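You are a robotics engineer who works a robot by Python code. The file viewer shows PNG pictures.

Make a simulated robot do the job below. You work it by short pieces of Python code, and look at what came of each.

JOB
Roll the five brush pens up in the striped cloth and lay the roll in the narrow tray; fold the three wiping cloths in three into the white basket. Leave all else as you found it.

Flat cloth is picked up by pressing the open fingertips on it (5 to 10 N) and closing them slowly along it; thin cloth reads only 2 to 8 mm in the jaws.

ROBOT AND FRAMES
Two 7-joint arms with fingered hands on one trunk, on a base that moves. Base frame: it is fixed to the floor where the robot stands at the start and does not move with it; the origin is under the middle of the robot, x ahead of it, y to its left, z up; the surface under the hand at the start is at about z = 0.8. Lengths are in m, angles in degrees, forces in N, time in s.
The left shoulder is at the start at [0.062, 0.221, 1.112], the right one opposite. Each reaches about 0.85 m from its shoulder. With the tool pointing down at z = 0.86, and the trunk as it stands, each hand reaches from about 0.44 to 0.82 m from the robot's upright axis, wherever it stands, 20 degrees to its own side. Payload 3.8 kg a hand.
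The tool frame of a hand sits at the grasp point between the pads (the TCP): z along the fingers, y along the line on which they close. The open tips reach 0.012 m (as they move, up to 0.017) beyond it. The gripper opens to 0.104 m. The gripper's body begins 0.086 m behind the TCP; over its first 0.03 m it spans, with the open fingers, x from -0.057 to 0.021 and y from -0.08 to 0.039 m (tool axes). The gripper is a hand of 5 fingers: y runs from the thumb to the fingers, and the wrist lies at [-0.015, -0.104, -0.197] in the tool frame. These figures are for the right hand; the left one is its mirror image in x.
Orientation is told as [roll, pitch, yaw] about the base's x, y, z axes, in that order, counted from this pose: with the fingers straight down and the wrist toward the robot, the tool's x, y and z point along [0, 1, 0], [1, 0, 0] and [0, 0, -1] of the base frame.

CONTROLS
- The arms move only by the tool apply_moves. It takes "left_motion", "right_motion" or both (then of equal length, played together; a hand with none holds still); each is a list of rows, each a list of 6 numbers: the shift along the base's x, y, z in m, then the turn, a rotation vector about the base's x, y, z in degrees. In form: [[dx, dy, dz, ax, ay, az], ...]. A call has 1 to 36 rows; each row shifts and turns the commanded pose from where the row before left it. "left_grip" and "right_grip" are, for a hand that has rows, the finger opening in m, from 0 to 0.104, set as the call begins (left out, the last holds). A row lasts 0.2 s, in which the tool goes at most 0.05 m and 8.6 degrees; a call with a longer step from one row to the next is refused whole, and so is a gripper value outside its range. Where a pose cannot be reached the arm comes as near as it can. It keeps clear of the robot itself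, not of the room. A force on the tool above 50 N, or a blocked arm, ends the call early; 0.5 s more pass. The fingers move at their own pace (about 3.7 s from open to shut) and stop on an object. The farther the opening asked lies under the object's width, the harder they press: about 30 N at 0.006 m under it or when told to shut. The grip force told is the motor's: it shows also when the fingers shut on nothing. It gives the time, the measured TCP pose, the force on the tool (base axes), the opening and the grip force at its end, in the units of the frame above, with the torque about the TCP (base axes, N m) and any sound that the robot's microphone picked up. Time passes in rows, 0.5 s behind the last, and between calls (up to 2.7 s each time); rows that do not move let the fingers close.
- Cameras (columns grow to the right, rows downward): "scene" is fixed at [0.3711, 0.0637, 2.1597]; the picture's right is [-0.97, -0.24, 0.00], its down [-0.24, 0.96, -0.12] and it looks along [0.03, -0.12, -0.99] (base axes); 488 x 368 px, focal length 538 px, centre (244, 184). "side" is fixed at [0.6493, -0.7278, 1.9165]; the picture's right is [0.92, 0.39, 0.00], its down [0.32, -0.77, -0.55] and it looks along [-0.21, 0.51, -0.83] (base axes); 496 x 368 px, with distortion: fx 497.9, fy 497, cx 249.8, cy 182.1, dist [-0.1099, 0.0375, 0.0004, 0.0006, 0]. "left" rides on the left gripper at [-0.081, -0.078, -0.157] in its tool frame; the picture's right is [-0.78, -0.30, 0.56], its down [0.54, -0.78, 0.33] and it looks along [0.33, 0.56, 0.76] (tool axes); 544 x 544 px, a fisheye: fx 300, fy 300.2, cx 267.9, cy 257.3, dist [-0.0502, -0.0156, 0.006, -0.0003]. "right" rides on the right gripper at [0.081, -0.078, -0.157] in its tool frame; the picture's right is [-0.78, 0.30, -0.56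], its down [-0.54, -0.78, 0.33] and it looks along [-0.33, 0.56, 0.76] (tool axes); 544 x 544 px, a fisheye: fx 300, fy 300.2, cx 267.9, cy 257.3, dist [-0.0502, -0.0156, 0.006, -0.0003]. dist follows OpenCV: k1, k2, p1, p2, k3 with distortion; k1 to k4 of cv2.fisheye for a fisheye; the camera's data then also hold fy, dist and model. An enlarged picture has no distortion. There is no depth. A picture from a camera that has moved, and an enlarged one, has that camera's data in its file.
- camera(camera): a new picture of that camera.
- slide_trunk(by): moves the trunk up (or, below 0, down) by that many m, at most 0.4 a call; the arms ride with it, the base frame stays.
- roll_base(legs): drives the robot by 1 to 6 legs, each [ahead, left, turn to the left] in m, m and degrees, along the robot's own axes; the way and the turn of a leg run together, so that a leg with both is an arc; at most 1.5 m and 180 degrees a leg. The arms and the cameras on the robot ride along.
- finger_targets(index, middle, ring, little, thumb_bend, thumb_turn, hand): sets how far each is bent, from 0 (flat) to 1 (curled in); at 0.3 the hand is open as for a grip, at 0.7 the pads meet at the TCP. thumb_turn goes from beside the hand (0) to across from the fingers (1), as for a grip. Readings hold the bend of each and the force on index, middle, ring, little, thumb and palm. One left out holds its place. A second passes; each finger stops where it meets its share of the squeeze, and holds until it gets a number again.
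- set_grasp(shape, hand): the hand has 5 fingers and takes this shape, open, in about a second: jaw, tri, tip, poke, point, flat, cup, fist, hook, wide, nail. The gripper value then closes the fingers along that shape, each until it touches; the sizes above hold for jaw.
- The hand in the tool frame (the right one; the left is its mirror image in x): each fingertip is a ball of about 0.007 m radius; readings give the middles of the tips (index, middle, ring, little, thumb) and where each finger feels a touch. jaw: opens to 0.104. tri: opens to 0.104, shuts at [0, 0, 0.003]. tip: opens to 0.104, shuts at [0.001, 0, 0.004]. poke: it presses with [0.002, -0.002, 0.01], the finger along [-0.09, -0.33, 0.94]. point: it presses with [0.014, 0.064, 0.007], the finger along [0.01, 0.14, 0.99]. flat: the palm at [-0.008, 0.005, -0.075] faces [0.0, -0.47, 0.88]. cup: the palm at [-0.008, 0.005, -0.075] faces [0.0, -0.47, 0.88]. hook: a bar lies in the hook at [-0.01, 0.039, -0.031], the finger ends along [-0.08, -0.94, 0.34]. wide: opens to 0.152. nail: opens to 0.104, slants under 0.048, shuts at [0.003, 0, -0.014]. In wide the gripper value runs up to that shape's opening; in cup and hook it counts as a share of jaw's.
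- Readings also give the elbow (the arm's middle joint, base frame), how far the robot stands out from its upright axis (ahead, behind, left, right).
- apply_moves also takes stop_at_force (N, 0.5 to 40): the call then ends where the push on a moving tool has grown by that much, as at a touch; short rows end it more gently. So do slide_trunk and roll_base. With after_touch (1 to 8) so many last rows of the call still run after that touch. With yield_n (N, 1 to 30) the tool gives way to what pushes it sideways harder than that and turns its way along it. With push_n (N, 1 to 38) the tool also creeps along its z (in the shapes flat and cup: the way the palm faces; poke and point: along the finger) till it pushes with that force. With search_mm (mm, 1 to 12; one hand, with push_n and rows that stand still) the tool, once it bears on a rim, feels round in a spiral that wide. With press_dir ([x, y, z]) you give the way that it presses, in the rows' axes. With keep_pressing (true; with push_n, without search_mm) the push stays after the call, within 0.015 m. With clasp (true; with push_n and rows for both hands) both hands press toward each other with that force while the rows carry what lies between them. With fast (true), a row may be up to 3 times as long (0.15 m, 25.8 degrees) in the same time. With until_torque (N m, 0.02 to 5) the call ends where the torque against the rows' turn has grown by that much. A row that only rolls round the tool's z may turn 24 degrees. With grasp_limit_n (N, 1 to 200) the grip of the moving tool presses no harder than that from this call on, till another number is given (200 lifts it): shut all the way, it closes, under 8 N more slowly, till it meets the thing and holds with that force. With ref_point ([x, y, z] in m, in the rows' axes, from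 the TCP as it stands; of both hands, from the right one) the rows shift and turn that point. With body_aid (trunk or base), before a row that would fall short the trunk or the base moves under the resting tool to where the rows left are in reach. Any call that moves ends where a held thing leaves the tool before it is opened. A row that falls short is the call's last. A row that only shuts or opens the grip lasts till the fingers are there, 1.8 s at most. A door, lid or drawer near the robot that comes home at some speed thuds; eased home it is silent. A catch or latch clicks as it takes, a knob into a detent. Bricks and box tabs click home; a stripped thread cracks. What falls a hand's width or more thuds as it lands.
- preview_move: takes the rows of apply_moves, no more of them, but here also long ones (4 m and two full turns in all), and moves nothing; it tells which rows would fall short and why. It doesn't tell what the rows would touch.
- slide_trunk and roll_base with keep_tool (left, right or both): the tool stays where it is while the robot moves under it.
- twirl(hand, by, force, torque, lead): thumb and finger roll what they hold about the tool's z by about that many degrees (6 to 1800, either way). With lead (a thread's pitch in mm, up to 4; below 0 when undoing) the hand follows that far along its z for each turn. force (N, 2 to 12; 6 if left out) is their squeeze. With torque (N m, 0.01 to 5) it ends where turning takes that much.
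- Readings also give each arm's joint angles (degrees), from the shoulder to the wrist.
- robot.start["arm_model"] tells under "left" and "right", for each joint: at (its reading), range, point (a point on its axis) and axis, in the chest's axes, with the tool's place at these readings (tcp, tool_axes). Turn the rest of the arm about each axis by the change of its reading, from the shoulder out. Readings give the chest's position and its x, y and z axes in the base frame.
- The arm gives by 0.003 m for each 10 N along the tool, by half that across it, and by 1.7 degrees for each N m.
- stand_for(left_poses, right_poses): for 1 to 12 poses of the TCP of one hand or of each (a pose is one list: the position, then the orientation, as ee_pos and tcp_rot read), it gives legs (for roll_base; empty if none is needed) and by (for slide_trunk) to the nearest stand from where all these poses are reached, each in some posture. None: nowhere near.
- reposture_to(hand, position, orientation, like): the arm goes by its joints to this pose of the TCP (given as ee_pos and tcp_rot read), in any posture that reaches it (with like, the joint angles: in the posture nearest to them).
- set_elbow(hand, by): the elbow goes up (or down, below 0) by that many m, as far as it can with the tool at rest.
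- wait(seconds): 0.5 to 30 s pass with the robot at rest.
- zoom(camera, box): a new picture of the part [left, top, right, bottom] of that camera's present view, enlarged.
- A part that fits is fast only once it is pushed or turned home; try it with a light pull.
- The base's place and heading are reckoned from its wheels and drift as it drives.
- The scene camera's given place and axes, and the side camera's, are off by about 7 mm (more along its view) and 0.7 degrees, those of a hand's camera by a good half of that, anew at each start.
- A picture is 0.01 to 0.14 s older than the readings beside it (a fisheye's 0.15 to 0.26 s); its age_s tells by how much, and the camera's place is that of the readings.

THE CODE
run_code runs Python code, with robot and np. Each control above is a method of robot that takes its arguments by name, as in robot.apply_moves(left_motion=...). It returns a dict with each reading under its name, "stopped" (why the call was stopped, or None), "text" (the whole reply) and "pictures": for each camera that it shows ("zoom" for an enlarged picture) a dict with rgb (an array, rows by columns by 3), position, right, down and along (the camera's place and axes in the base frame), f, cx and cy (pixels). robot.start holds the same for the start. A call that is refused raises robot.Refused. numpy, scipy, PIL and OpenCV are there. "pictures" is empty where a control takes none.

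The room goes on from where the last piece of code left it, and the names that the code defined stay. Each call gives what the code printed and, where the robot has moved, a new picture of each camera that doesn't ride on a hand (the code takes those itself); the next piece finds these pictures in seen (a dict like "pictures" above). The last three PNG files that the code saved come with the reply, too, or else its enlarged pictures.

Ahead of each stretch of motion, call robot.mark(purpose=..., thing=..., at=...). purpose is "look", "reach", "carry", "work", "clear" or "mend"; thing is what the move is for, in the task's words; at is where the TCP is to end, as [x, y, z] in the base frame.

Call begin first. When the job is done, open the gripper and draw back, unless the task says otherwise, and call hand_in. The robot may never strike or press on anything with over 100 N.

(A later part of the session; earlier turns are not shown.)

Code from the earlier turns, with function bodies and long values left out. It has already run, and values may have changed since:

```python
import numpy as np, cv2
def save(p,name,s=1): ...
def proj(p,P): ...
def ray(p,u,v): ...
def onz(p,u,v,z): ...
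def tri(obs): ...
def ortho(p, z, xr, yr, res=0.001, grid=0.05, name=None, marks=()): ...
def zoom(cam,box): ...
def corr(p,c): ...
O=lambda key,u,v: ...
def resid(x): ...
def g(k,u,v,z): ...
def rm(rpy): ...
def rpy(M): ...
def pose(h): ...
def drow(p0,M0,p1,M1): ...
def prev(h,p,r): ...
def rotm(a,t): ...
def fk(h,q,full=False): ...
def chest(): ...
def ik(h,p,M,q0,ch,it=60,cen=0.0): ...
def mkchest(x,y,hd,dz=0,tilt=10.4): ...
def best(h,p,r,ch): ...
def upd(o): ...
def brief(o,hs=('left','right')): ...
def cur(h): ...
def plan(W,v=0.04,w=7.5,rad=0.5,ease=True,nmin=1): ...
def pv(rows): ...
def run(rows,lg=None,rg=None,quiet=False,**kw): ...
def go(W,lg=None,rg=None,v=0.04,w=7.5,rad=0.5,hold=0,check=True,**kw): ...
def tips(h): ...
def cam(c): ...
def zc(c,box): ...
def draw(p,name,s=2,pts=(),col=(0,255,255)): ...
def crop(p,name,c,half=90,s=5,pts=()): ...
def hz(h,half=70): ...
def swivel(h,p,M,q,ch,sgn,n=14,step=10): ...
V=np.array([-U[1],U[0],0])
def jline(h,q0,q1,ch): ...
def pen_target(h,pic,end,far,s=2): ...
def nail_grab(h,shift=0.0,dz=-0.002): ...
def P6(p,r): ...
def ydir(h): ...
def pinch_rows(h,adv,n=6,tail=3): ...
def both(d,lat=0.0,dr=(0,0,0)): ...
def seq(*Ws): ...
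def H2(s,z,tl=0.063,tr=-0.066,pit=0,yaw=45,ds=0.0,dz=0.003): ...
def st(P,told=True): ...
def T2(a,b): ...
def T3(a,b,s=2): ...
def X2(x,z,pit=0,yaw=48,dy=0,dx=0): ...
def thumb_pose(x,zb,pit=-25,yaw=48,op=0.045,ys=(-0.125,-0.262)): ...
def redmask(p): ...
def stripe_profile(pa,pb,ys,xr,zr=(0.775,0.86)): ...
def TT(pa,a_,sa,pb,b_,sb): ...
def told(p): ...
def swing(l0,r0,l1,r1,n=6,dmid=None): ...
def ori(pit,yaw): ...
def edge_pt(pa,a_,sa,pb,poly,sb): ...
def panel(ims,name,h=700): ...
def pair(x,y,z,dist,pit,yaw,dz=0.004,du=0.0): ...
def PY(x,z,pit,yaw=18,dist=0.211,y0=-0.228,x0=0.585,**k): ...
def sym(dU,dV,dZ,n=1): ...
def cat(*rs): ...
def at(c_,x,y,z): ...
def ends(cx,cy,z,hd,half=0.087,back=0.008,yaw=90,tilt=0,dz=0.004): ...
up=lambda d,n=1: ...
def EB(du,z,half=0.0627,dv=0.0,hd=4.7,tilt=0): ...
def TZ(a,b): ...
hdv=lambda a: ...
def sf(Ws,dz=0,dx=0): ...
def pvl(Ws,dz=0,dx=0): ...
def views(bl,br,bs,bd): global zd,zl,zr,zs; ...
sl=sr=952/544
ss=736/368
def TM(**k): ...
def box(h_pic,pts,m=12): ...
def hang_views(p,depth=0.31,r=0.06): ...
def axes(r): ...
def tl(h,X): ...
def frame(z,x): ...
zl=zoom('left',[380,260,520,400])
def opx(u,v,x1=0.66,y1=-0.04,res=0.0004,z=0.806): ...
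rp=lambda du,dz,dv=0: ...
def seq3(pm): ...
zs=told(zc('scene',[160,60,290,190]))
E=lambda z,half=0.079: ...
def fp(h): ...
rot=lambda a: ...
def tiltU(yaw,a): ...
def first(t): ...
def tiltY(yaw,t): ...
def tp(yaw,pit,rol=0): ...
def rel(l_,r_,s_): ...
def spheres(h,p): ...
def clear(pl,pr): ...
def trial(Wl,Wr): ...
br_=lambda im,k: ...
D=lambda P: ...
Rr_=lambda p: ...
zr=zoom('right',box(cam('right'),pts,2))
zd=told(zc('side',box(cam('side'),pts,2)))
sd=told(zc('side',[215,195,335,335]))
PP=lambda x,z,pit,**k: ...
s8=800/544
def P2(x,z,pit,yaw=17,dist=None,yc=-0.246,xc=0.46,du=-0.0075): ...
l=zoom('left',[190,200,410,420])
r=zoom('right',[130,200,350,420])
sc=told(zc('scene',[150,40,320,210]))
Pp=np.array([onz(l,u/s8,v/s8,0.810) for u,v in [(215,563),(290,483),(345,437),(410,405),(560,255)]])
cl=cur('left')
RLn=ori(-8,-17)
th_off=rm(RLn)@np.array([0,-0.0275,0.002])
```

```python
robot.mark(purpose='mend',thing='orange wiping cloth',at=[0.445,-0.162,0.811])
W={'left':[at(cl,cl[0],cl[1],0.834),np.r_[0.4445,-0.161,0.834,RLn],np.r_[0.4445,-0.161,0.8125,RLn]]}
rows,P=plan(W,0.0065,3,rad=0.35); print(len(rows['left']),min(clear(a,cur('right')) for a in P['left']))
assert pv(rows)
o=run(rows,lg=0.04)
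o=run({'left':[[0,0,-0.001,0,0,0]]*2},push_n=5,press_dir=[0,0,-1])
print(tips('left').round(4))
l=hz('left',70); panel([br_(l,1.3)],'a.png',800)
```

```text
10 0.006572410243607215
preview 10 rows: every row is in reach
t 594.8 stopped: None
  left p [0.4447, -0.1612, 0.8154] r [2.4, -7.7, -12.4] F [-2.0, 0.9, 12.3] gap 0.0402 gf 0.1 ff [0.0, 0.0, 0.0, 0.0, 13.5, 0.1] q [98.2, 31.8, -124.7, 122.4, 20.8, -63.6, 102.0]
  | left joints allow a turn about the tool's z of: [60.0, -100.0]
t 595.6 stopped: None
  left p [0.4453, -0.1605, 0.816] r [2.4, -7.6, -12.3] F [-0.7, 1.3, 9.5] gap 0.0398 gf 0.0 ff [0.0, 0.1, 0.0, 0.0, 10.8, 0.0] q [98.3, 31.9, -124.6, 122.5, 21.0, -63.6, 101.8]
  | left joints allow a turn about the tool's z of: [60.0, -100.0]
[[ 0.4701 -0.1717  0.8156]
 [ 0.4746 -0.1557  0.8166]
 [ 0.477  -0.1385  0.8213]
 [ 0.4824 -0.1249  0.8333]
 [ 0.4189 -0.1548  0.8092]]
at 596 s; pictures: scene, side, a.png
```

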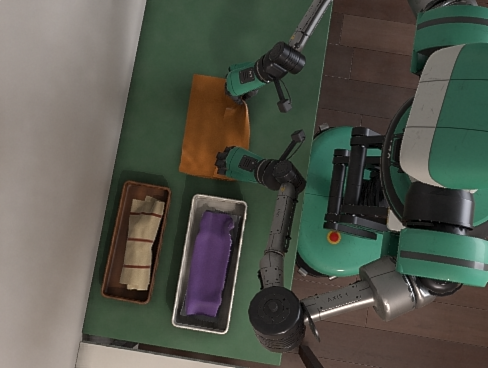

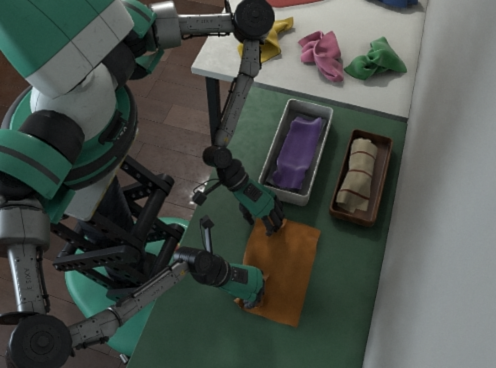

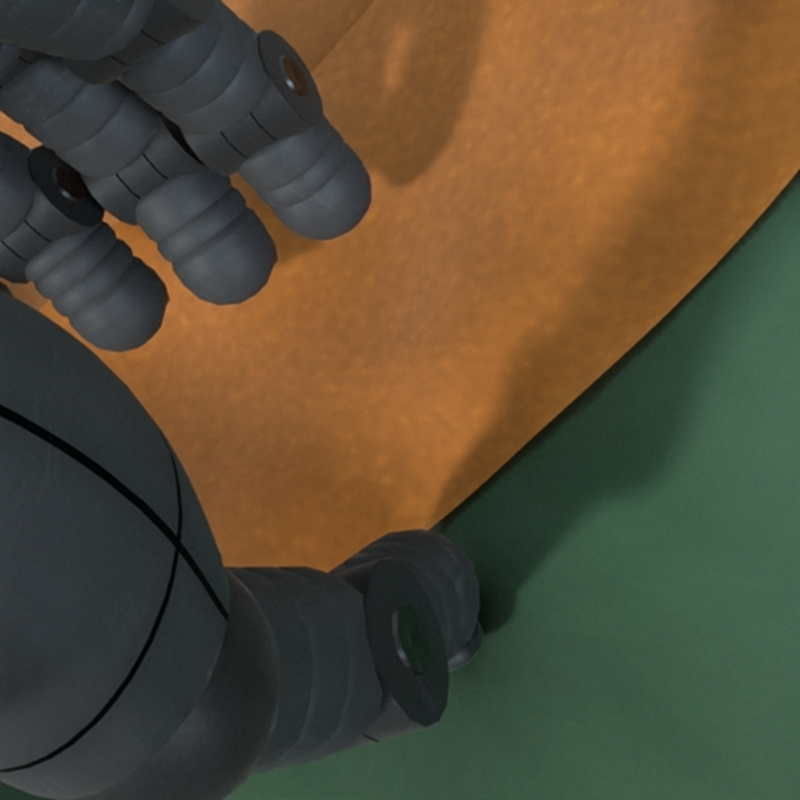

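```python
rv=list(V*3.4)
o=run({'left':[[0,0,-0.0005]+rv,[0,0,-0.001]+rv,[0]*6]},push_n=6,press_dir=[0,0,-1])
print(tips('left').round(4))
o=run({'left':[list(ydir('left')*0.0027)+[0,0,0]]*7+[[0]*6]*5},lg=0.0,push_n=6,grasp_limit_n=18)
print(tips('left').round(4))
l=zoom('left',[190,200,410,420]); r=zoom('right',[130,200,350,420]); panel([br_(l,1.3),br_(r,1.3)],'a.png',800)
sc=told(zc('scene',[150,40,320,210]))
im=ortho(sc,0.803,(0.36,0.66),(-0.41,-0.06),res=0.0004,grid=0.02,name='b.png')
```

```text
t 596.7 stopped: None
  left p [0.4455, -0.1596, 0.8127] r [0.6, -1.3, -12.2] F [0.9, 0.2, 1.2] gap 0.0402 gf 0.0 ff [0.1, 0.1, 0.0, 0.1, 1.4, 0.0] q [99.8, 32.1, -123.4, 119.8, 31.2, -58.5, 96.5]
  | left joints allow a turn about the tool's z of: [50.0, -110.0]
[[ 0.4701 -0.1708  0.8095]
 [ 0.4746 -0.1548  0.8099]
 [ 0.4776 -0.1376  0.8142]
 [ 0.4843 -0.1239  0.8254]
 [ 0.4158 -0.1548  0.8089]]
t 599.3 stopped: None
  left p [0.4629, -0.1657, 0.8127] r [0.5, -1.3, -12.2] F [-1.5, -0.6, 5.7] gap 0.0 gf 18.0 ff [0.0, 0.0, 0.1, 0.1, 0.1, 0.0] q [99.4, 30.4, -122.3, 116.0, 33.2, -56.7, 94.6]
  | left joints allow a turn about the tool's z of: [50.0, -110.0]
[[ 0.4654 -0.1699  0.8095]
 [ 0.4688 -0.1557  0.809 ]
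 [ 0.4685 -0.139   0.8127]
 [ 0.4725 -0.1242  0.8249]
 [ 0.4532 -0.1624  0.8087]]
at 599 s; pictures: scene, side, a.png, b.png
```

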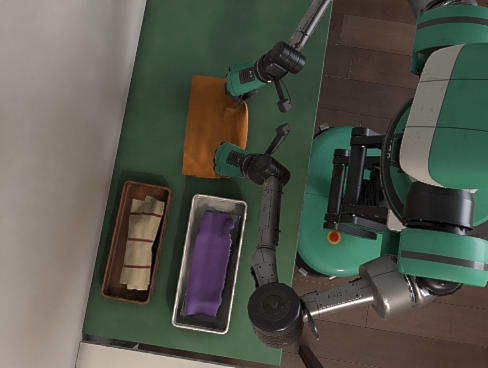

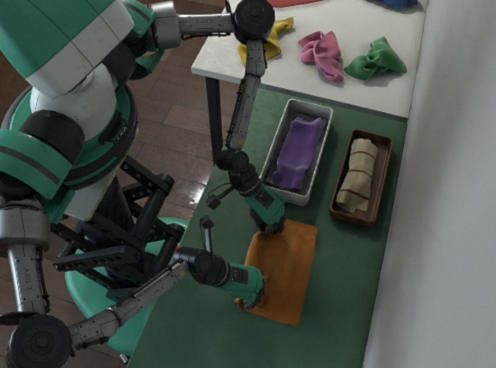

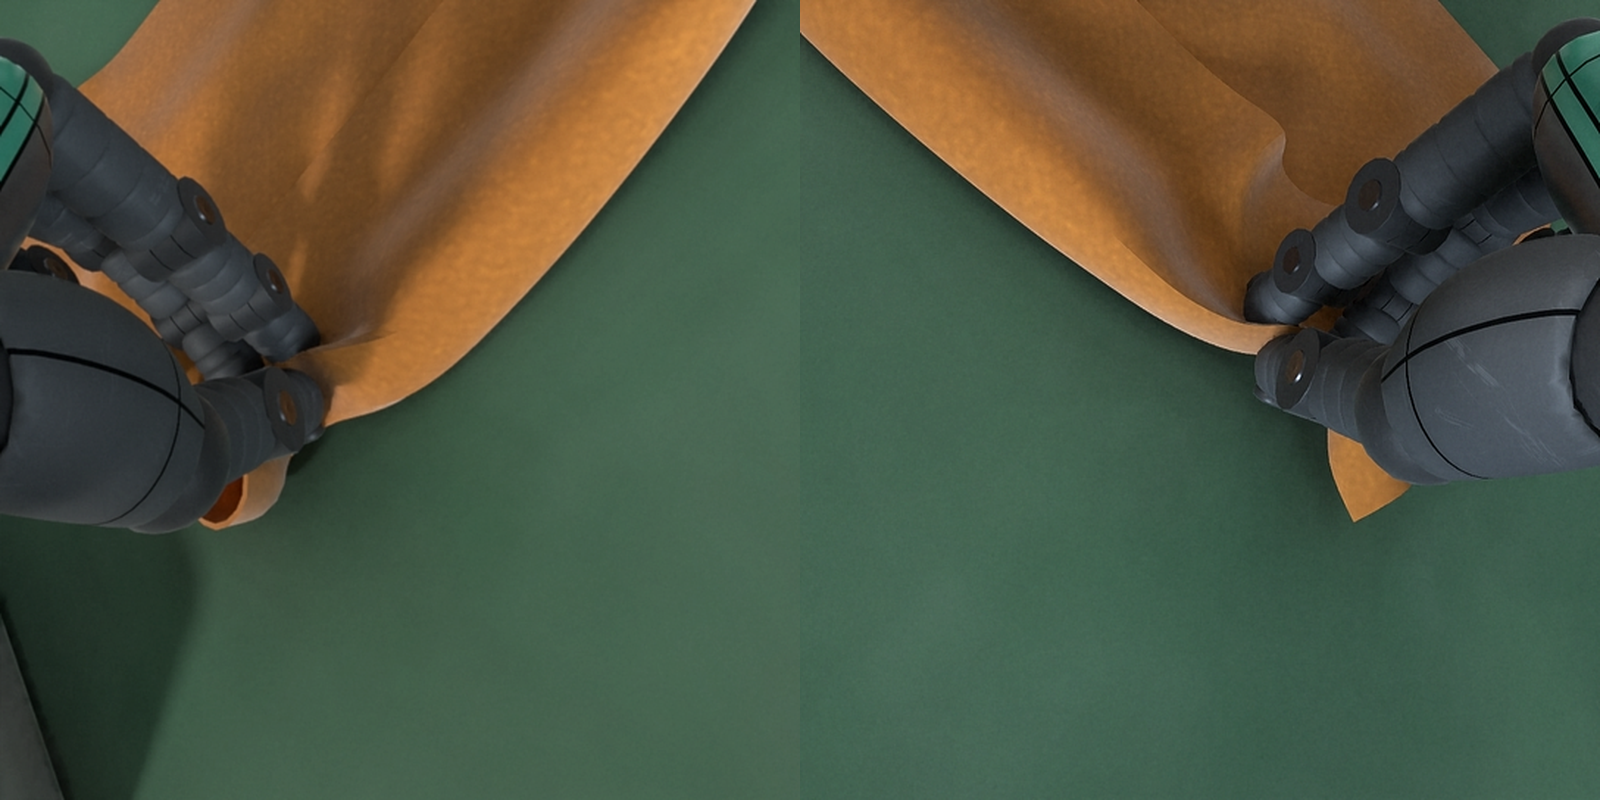

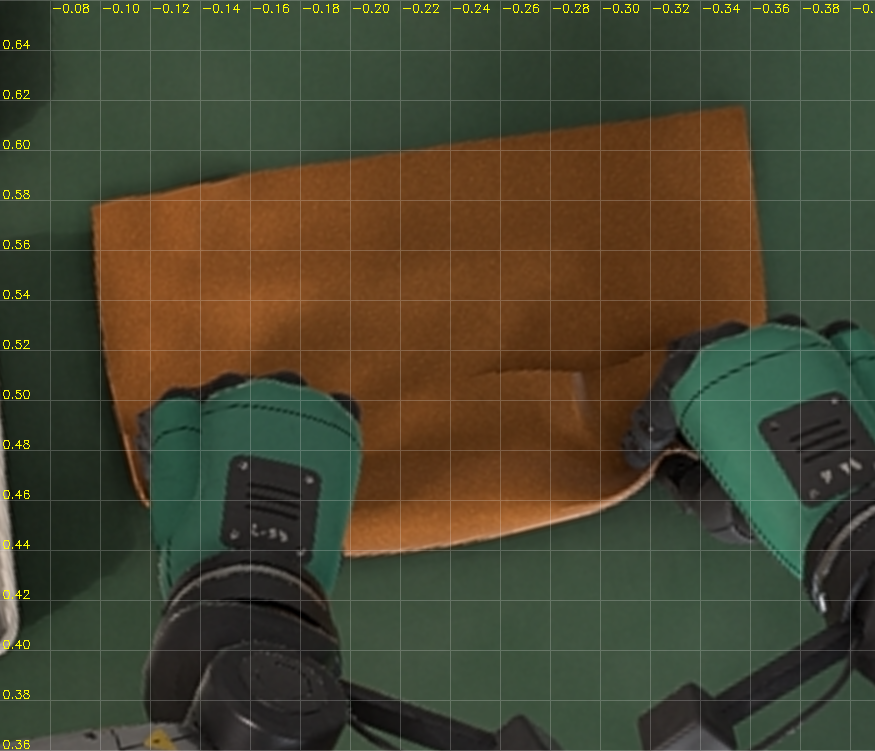

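```python
D2=0.171
def P2(x,z,pit,yaw=17.5,dist=None,yc=-0.247,xc=0.4735,du=-0.0055): return pair(x,yc+(x-xc)*np.tan(np.radians(8)),z,D2 if dist is None else dist,pit,yaw,du=du,dz=0.002)
Ws=[P2(0.478,0.846,12),P2(0.507,0.861,62)]
rows,P=plan(seq(*Ws),0.014,7); print(min(clear(a,b) for a,b in zip(P['left'],P['right'])))
robot.mark(purpose='work',thing='orange wiping cloth',at=[float(v) for v in P2(0.567,0.827,41)['right'][:3]])
o=go(seq(*Ws),v=0.014,w=7,hold=1)
def look2():
    global l,r,sd
    l=zoom('left',[200,180,440,420]); r=zoom('right',[100,180,340,420]); panel([br_(l,1.3),br_(r,1.3)],'a.png',800)
    sd=told(zc('side',[225,200,335,335])); s_=told(zc('scene',[165,60,275,195])); panel([br_(sd,1.3),br_(s_,1.3)],'b.png',700)
look2()
```

```text
-5.581446603115242e-05
preview 12 rows: every row is in reach
t 602.2 stopped: None
  left p [0.4955, -0.1558, 0.8599] r [-29.4, 57.3, -29.0] F [0.1, -1.2, -1.4] gap 0.0 gf 17.3 ff [0.0, 0.0, 0.0, 0.1, 0.0, 0.0] q [89.2, 6.7, -106.4, 41.4, 121.5, -89.4, 19.3]
  right p [0.5202, -0.3272, 0.8578] r [29.5, 57.4, 38.6] F [-0.5, 0.9, 0.3] gap 0.0 gf 17.5 ff [0.0, 0.1, 0.0, 0.0, 0.1, 0.0] q [86.1, 21.5, -97.4, 46.2, 111.3, -94.6, 11.7]
  | left joints allow a turn about the tool's z of: [30.0, -40.0] / right joints allow a turn about the tool's z of: [60.0, -30.0]
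at 602 s; pictures: scene, side, a.png, b.png
```

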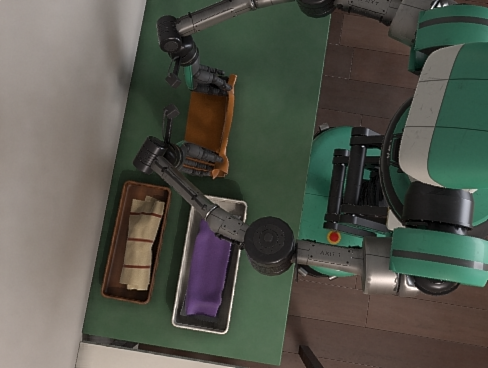

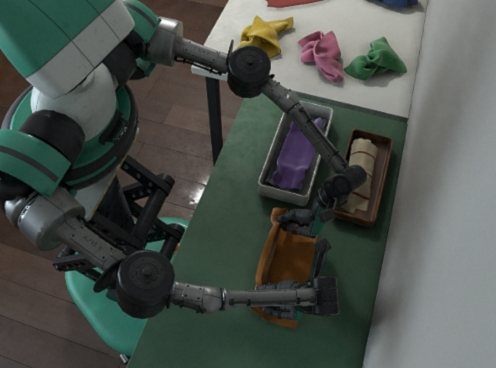

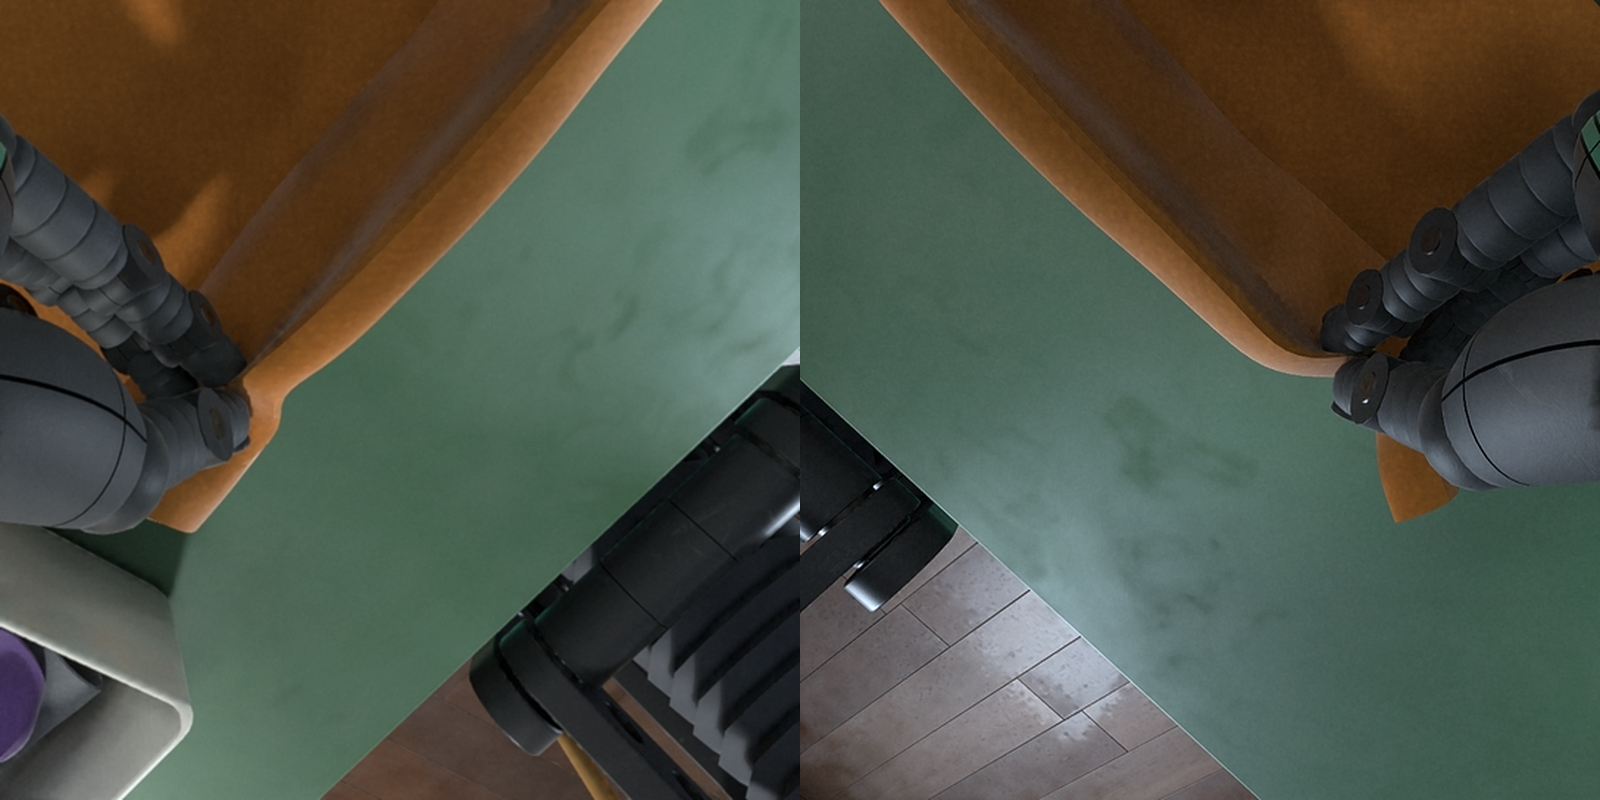

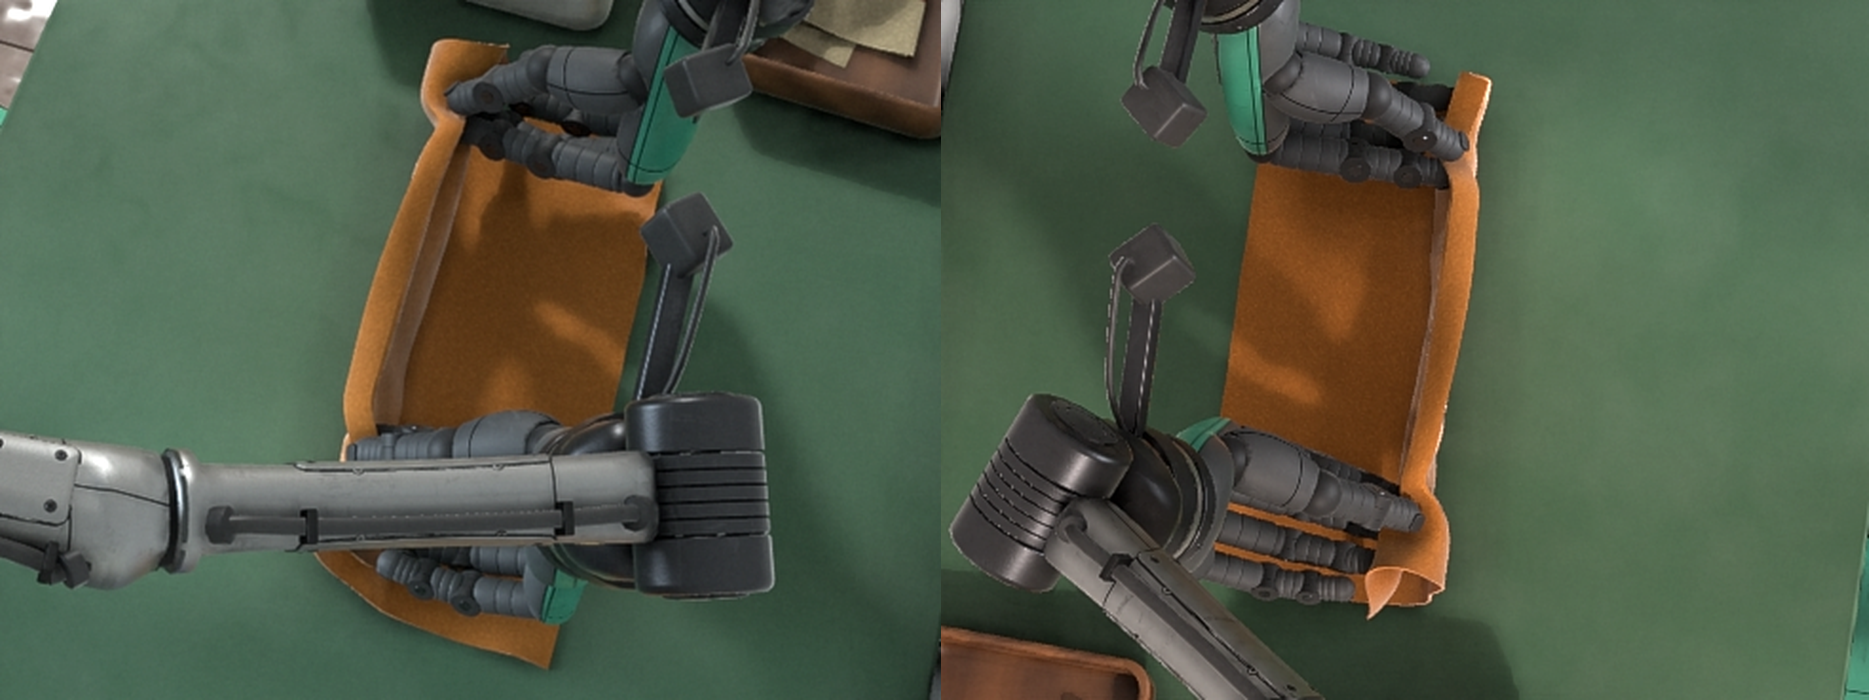

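```python
pl_=[np.array([0.495,-0.135,0.84])+[a,b,c_] for a in (-0.035,0.04) for b in (-0.03,0.035) for c_ in (-0.03,0.02)]
pr_=[np.array([0.525,-0.35,0.84])+[a,b,c_] for a in (-0.035,0.04) for b in (-0.035,0.03) for c_ in (-0.03,0.02)]
a1=told(zc('scene',box(cam('scene'),pl_,1))); a2=told(zc('side',box(cam('side'),pl_,1))); a3=told(zc('scene',box(cam('scene'),pr_,1))); a4=told(zc('side',box(cam('side'),pr_,1)))
panel([br_(a1,1.4),br_(a2,1.4)],'a.png',736); panel([br_(a3,1.4),br_(a4,1.4)],'b.png',736)
r1_=zoom('right',box(cam('right'),pl_,2)); l1_=zoom('left',box(cam('left'),pr_,2)); panel([br_(r1_,1.6),br_(l1_,1.6)],'c.png',800)
```

```text
at 602 s; pictures: a.png, b.png, c.png
```

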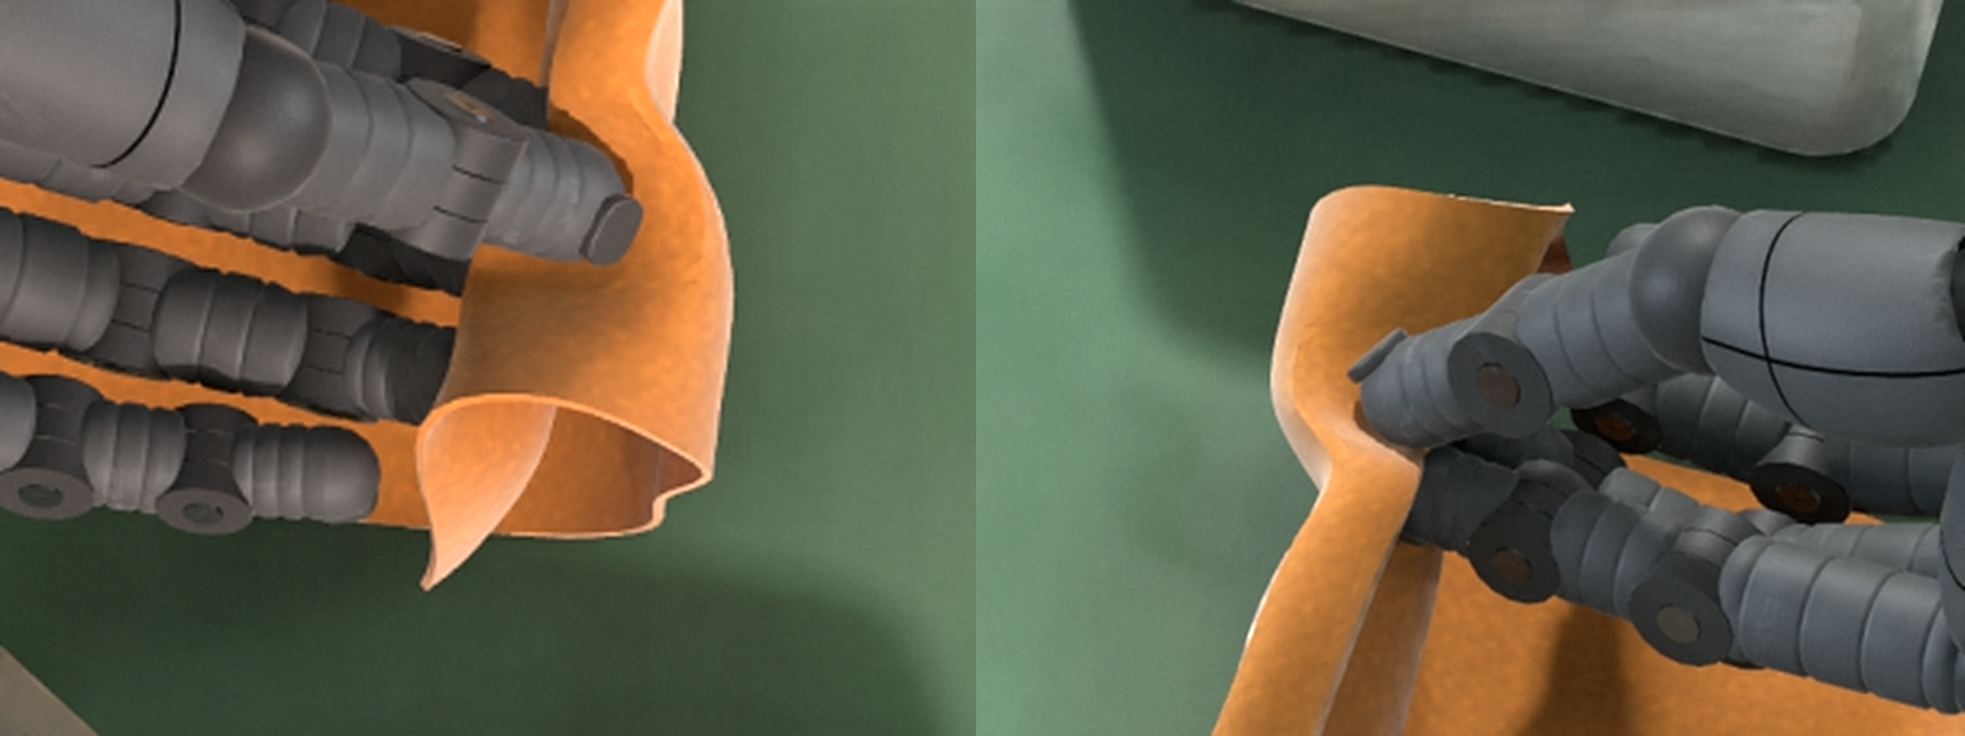

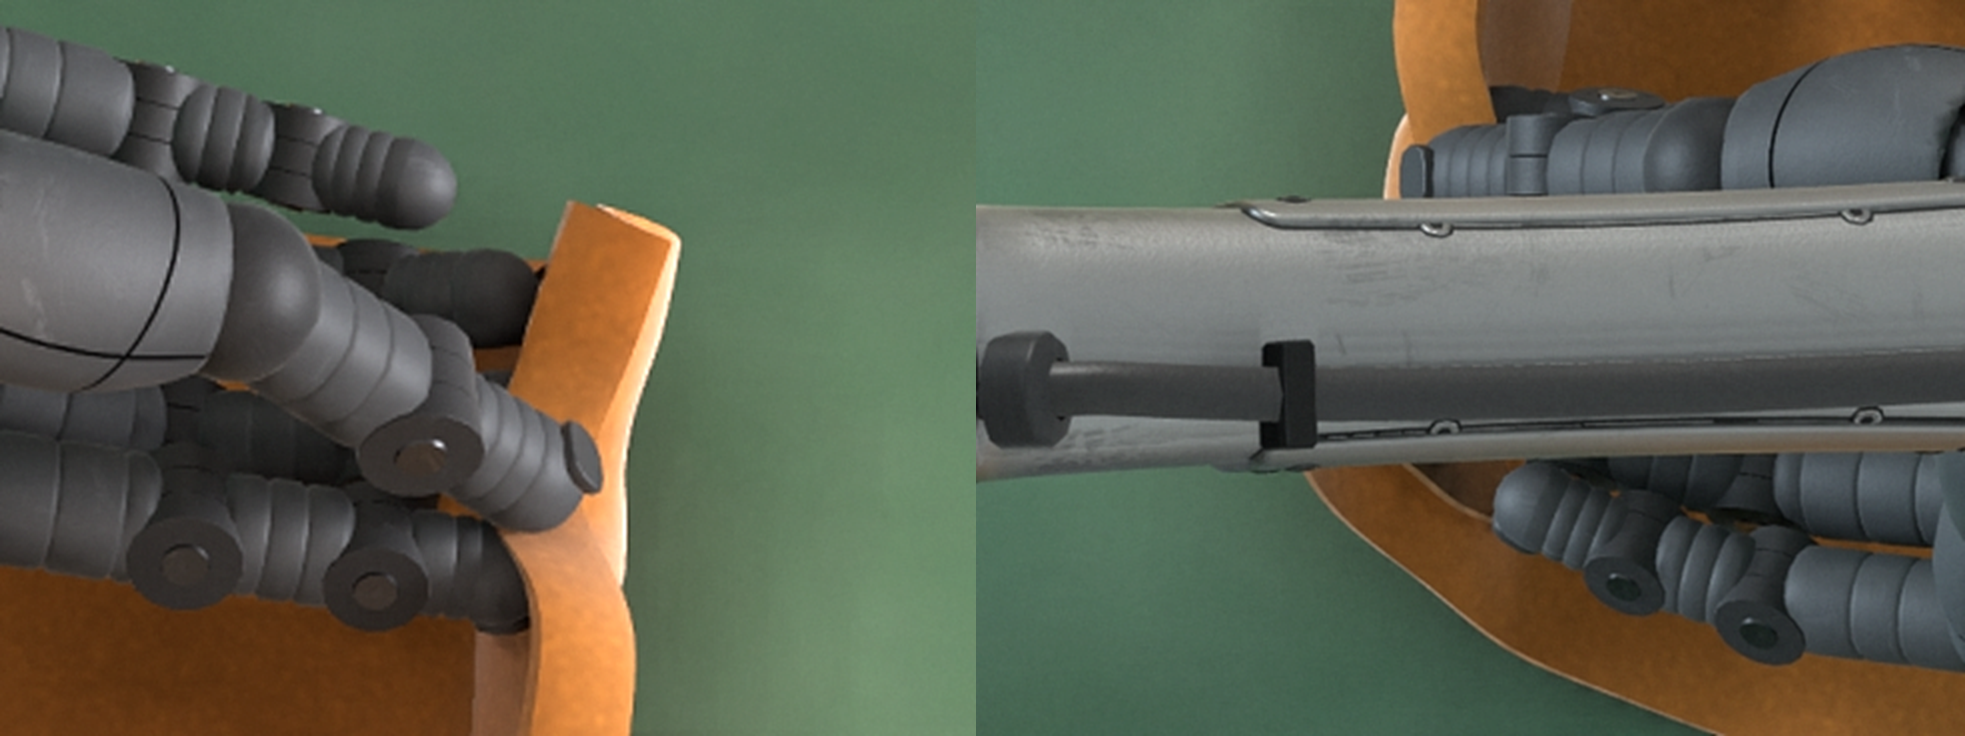

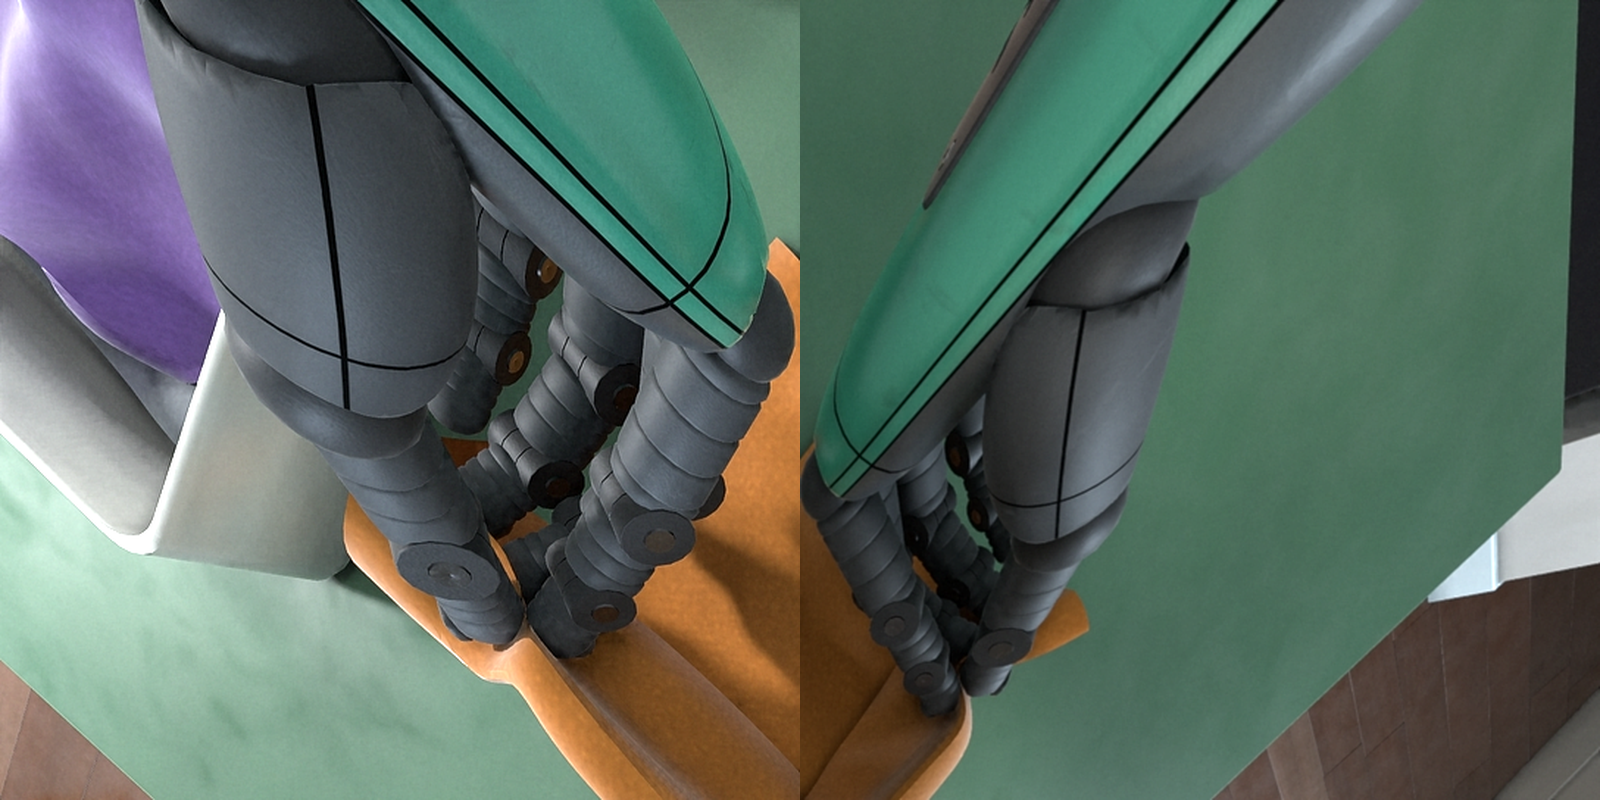

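```python
pm=[np.array([0.505,-0.242,0.835])+[a,b,c_] for a in (-0.03,0.035) for b in (-0.075,0.075) for c_ in (-0.03,0.03)]
views(box(cam('left'),pm,1),box(cam('right'),pm,1),box(cam('scene'),pm,1),box(cam('side'),pm,1))
panel([br_(zl,1.6),br_(zr,1.6)],'a.png',952); panel([br_(zs,1.4),br_(zd,1.4)],'b.png',736)
```

```text
at 602 s; pictures: a.png, b.png
```

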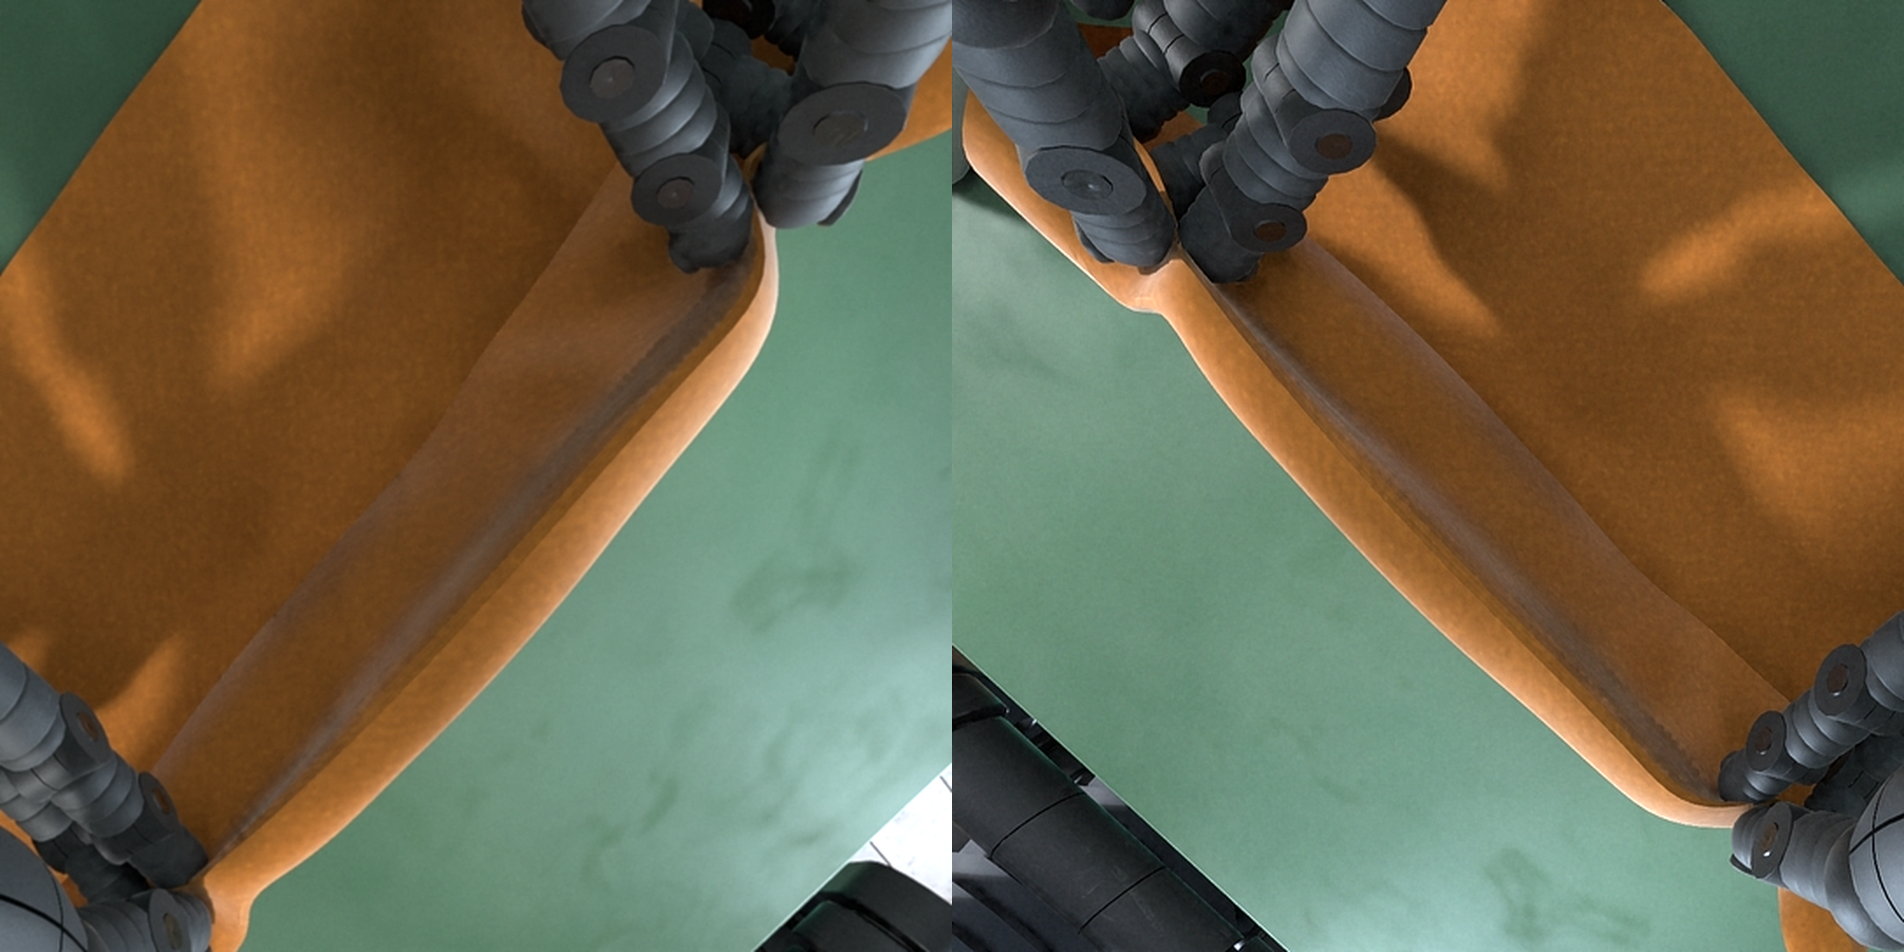

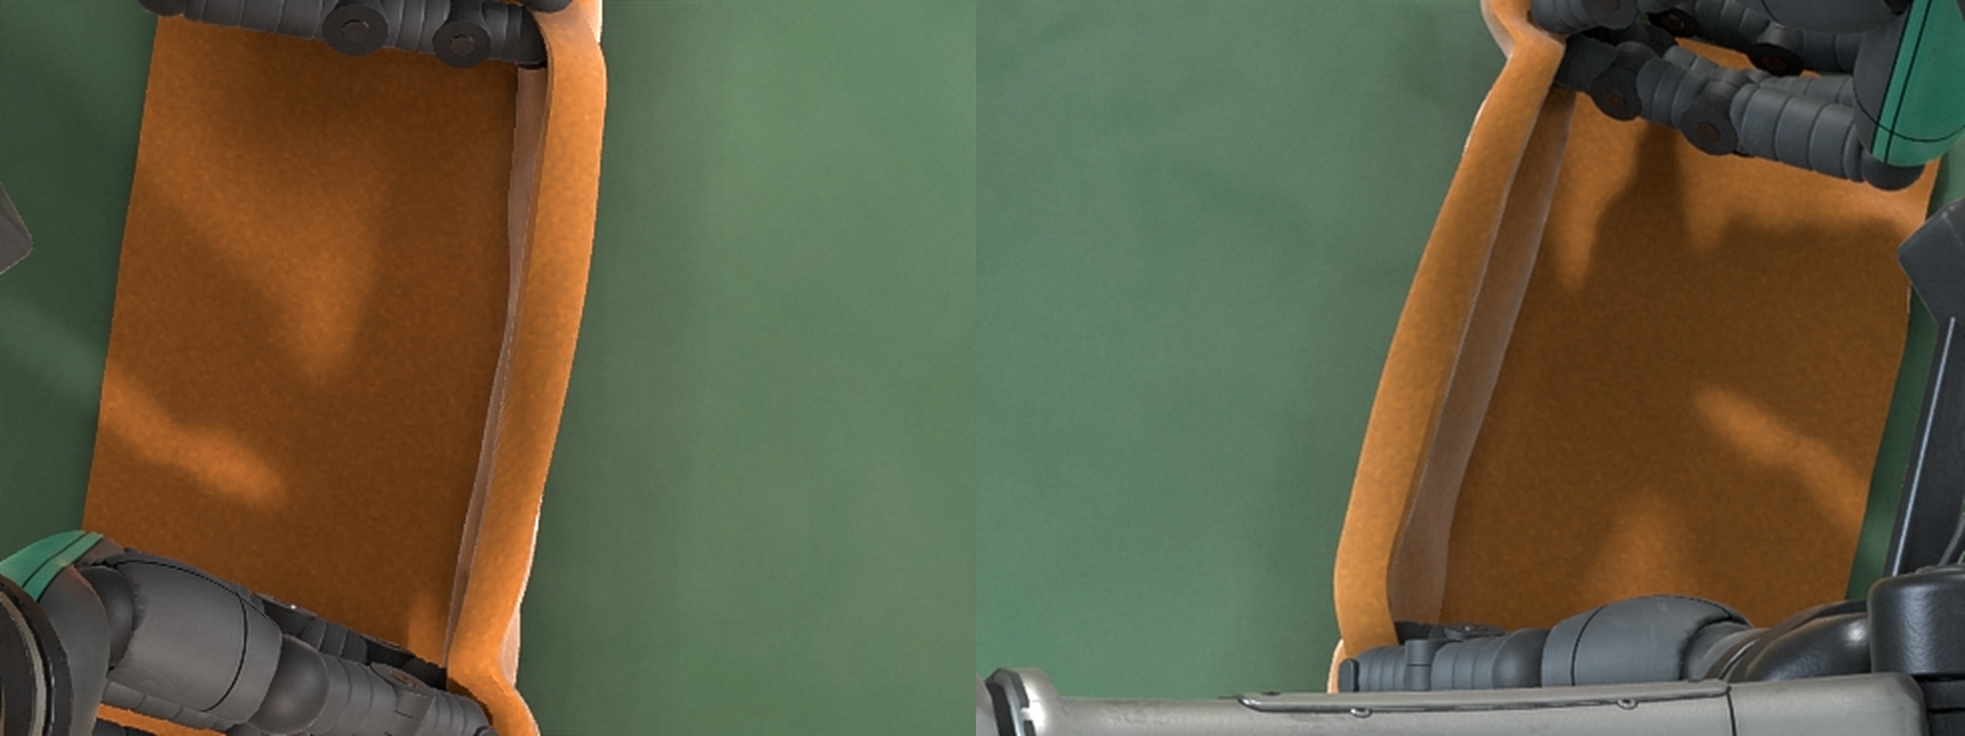

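```python
ps=[(515,60),(508,200),(510,290),(490,410),(463,530),(447,650)]
for p in [(195,720),(300,585),(440,425),(530,295),(600,190)]:
    X,e,q=edge_pt(zl,p,sl,zs,ps,ss); print('edge l',X.round(4),round(e,4))
for p in [(1330,255),(1480,410),(1640,570),(1760,670)]:
    X,e,q=edge_pt(zr,(p[0]-952,p[1]),sr,zs,ps,ss); print('edge r',X.round(4),round(e,4))
pa=[(547,70),(540,180),(522,300),(490,480),(460,620)]
for p in [(330,780),(560,530),(720,340)]:
    X,e,q=edge_pt(zl,p,sl,zs,pa,ss); print('fold front',X.round(4),round(e,4))
print([onz(zs,u/ss,v/ss,0.803).round(4) for u,v in [(155,20),(120,270),(85,525)]])
```

```text
edge l [ 0.4994 -0.1804  0.8237] 0.0001
edge l [ 0.503  -0.2206  0.8179] 0.0002
edge l [ 0.5075 -0.2679  0.818 ] 0.0001
edge l [ 0.5151 -0.2995  0.819 ] 0.0001
edge l [ 0.5203 -0.3205  0.8199] 0.0026
edge r [ 0.5013 -0.167   0.8298] 0.0049
edge r [ 0.5028 -0.2051  0.8133] 0.0001
edge r [ 0.5071 -0.2614  0.8046] 0.0001
edge r [ 0.5169 -0.3037  0.8025] 0.0002
fold front [ 0.4934 -0.1949  0.8719] 0.0001
fold front [ 0.4982 -0.2567  0.8707] 0.0001
fold front [ 0.5041 -0.2974  0.8706] 0.0002
[array([ 0.6098, -0.3116,  0.803 ]), array([ 0.602, -0.248,  0.803]), array([ 0.594 , -0.1839,  0.803 ])]
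at 602 s; pictures: none, as the robot has not moved
```

```python
Ws=[P2(0.524,0.850,62,yaw=18.5,du=-0.004),P2(0.544,0.837,58,yaw=18.5,du=-0.003)]
print([round(clear(w['left'],w['right']),3) for w in Ws]); print(pvl(Ws+[P2(0.568,0.827,41,yaw=18.5,du=-0.003)]).split('\n')[0])
o=go(seq(*Ws),v=0.009,w=5,hold=1)
look2()
```

```text
[np.float64(0.011), np.float64(0.011)]
left hand would fall short: row 2 (row 2: the arm is stretched; short by 0.019 m and 3.0 degrees; another posture of the arm reaches the last pose; with body_aid the robot looks for a place from which the rows are in reach)
preview 8 rows: left hand would fall short: row 5, 7 (row 5: the arm is stretched; short by 0.007 m and 1.0 degrees; the last pose is in reach with the trunk moved by -0.1 m; with body_aid the robot looks for a place from which the rows are in reach)
Traceback (most recent call last):
  File "code298", line 3, in <module>
    o=go(seq(*Ws),v=0.009,w=5,hold=1)
  File "code10", line 52, in go
    if check and not pv(rows): raise RuntimeError('out of reach')
                               ^^^^^^^^^^^^^^^^^^^^^^^^^^^^^^^^^^
RuntimeError: out of reach
at 602 s; pictures: scene, side
```

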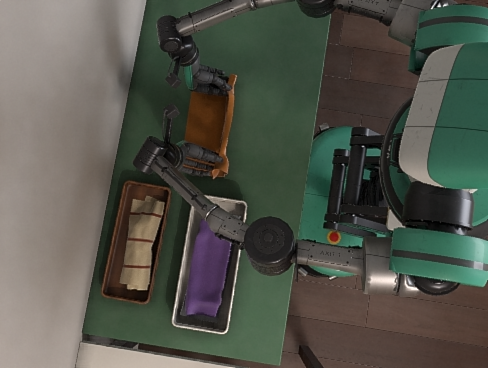

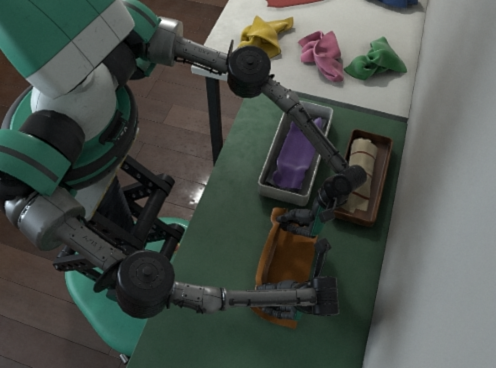

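```python
for p1,p2,p3 in [(59,53,39),(58,51,38),(57,49,36),(56,47,35)]:
    Ws=[P2(0.524,0.850,p1,yaw=18,du=-0.004),P2(0.544,0.837,p2,yaw=18,du=-0.0035),P2(0.567,0.827,p3,yaw=18,du=-0.003),P2(0.573,0.8235,24,yaw=18,du=-0.003),P2(0.59,0.817,12,yaw=18,du=-0.003),P2(0.617,0.816,10,yaw=18,du=-0.003)]
    rows,P=plan(seq(*Ws),0.009,5); print(p1,p2,p3,end=' '); pv(rows)
```

```text
59 53 39 preview 18 rows: every row is in reach
58 51 38 preview 17 rows: every row is in reach
57 49 36 preview 17 rows: every row is in reach
56 47 35 preview 17 rows: every row is in reach
at 602 s; pictures: scene, side
```

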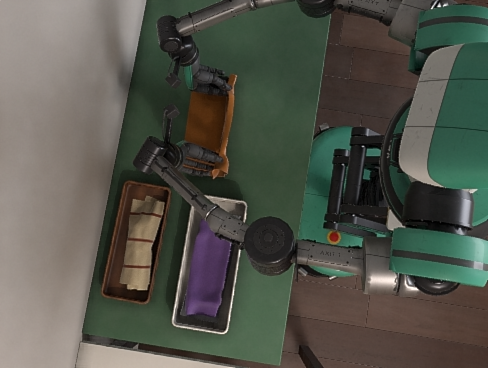

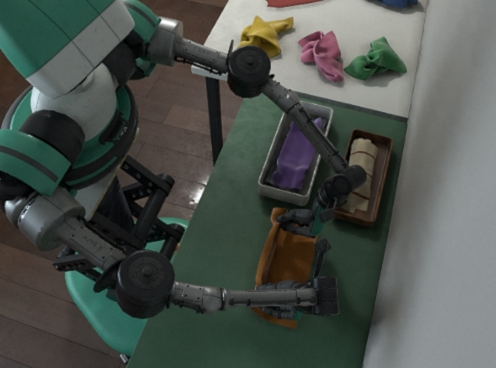

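```python
Ws=[P2(0.524,0.849,59,yaw=18,du=-0.004),P2(0.544,0.836,53,yaw=18,du=-0.0035)]
o=go(seq(*Ws),v=0.009,w=5,hold=1)
look2()
```

```text
preview 8 rows: every row is in reach
t 604.0 stopped: None
  left p [0.5336, -0.1526, 0.8382] r [-22.1, 49.8, -23.7] F [0.2, -0.7, -1.1] gap 0.0 gf 17.6 ff [0.0, 0.0, 0.0, 0.0, 0.0, 0.1] q [87.7, 2.3, -106.2, 32.4, 117.2, -84.2, 13.4]
  right p [0.5542, -0.3225, 0.8358] r [22.3, 49.7, 33.1] F [-0.4, 0.3, -0.2] gap 0.0 gf 18.0 ff [0.0, 0.0, 0.0, 0.0, 0.1, 0.0] q [85.2, 19.0, -96.7, 41.6, 107.2, -87.4, 7.8]
  | left joints allow a turn about the tool's z of: [20.0, -30.0] / right joints allow a turn about the tool's z of: [60.0, -20.0]
at 604 s; pictures: scene, side, a.png, b.png
```

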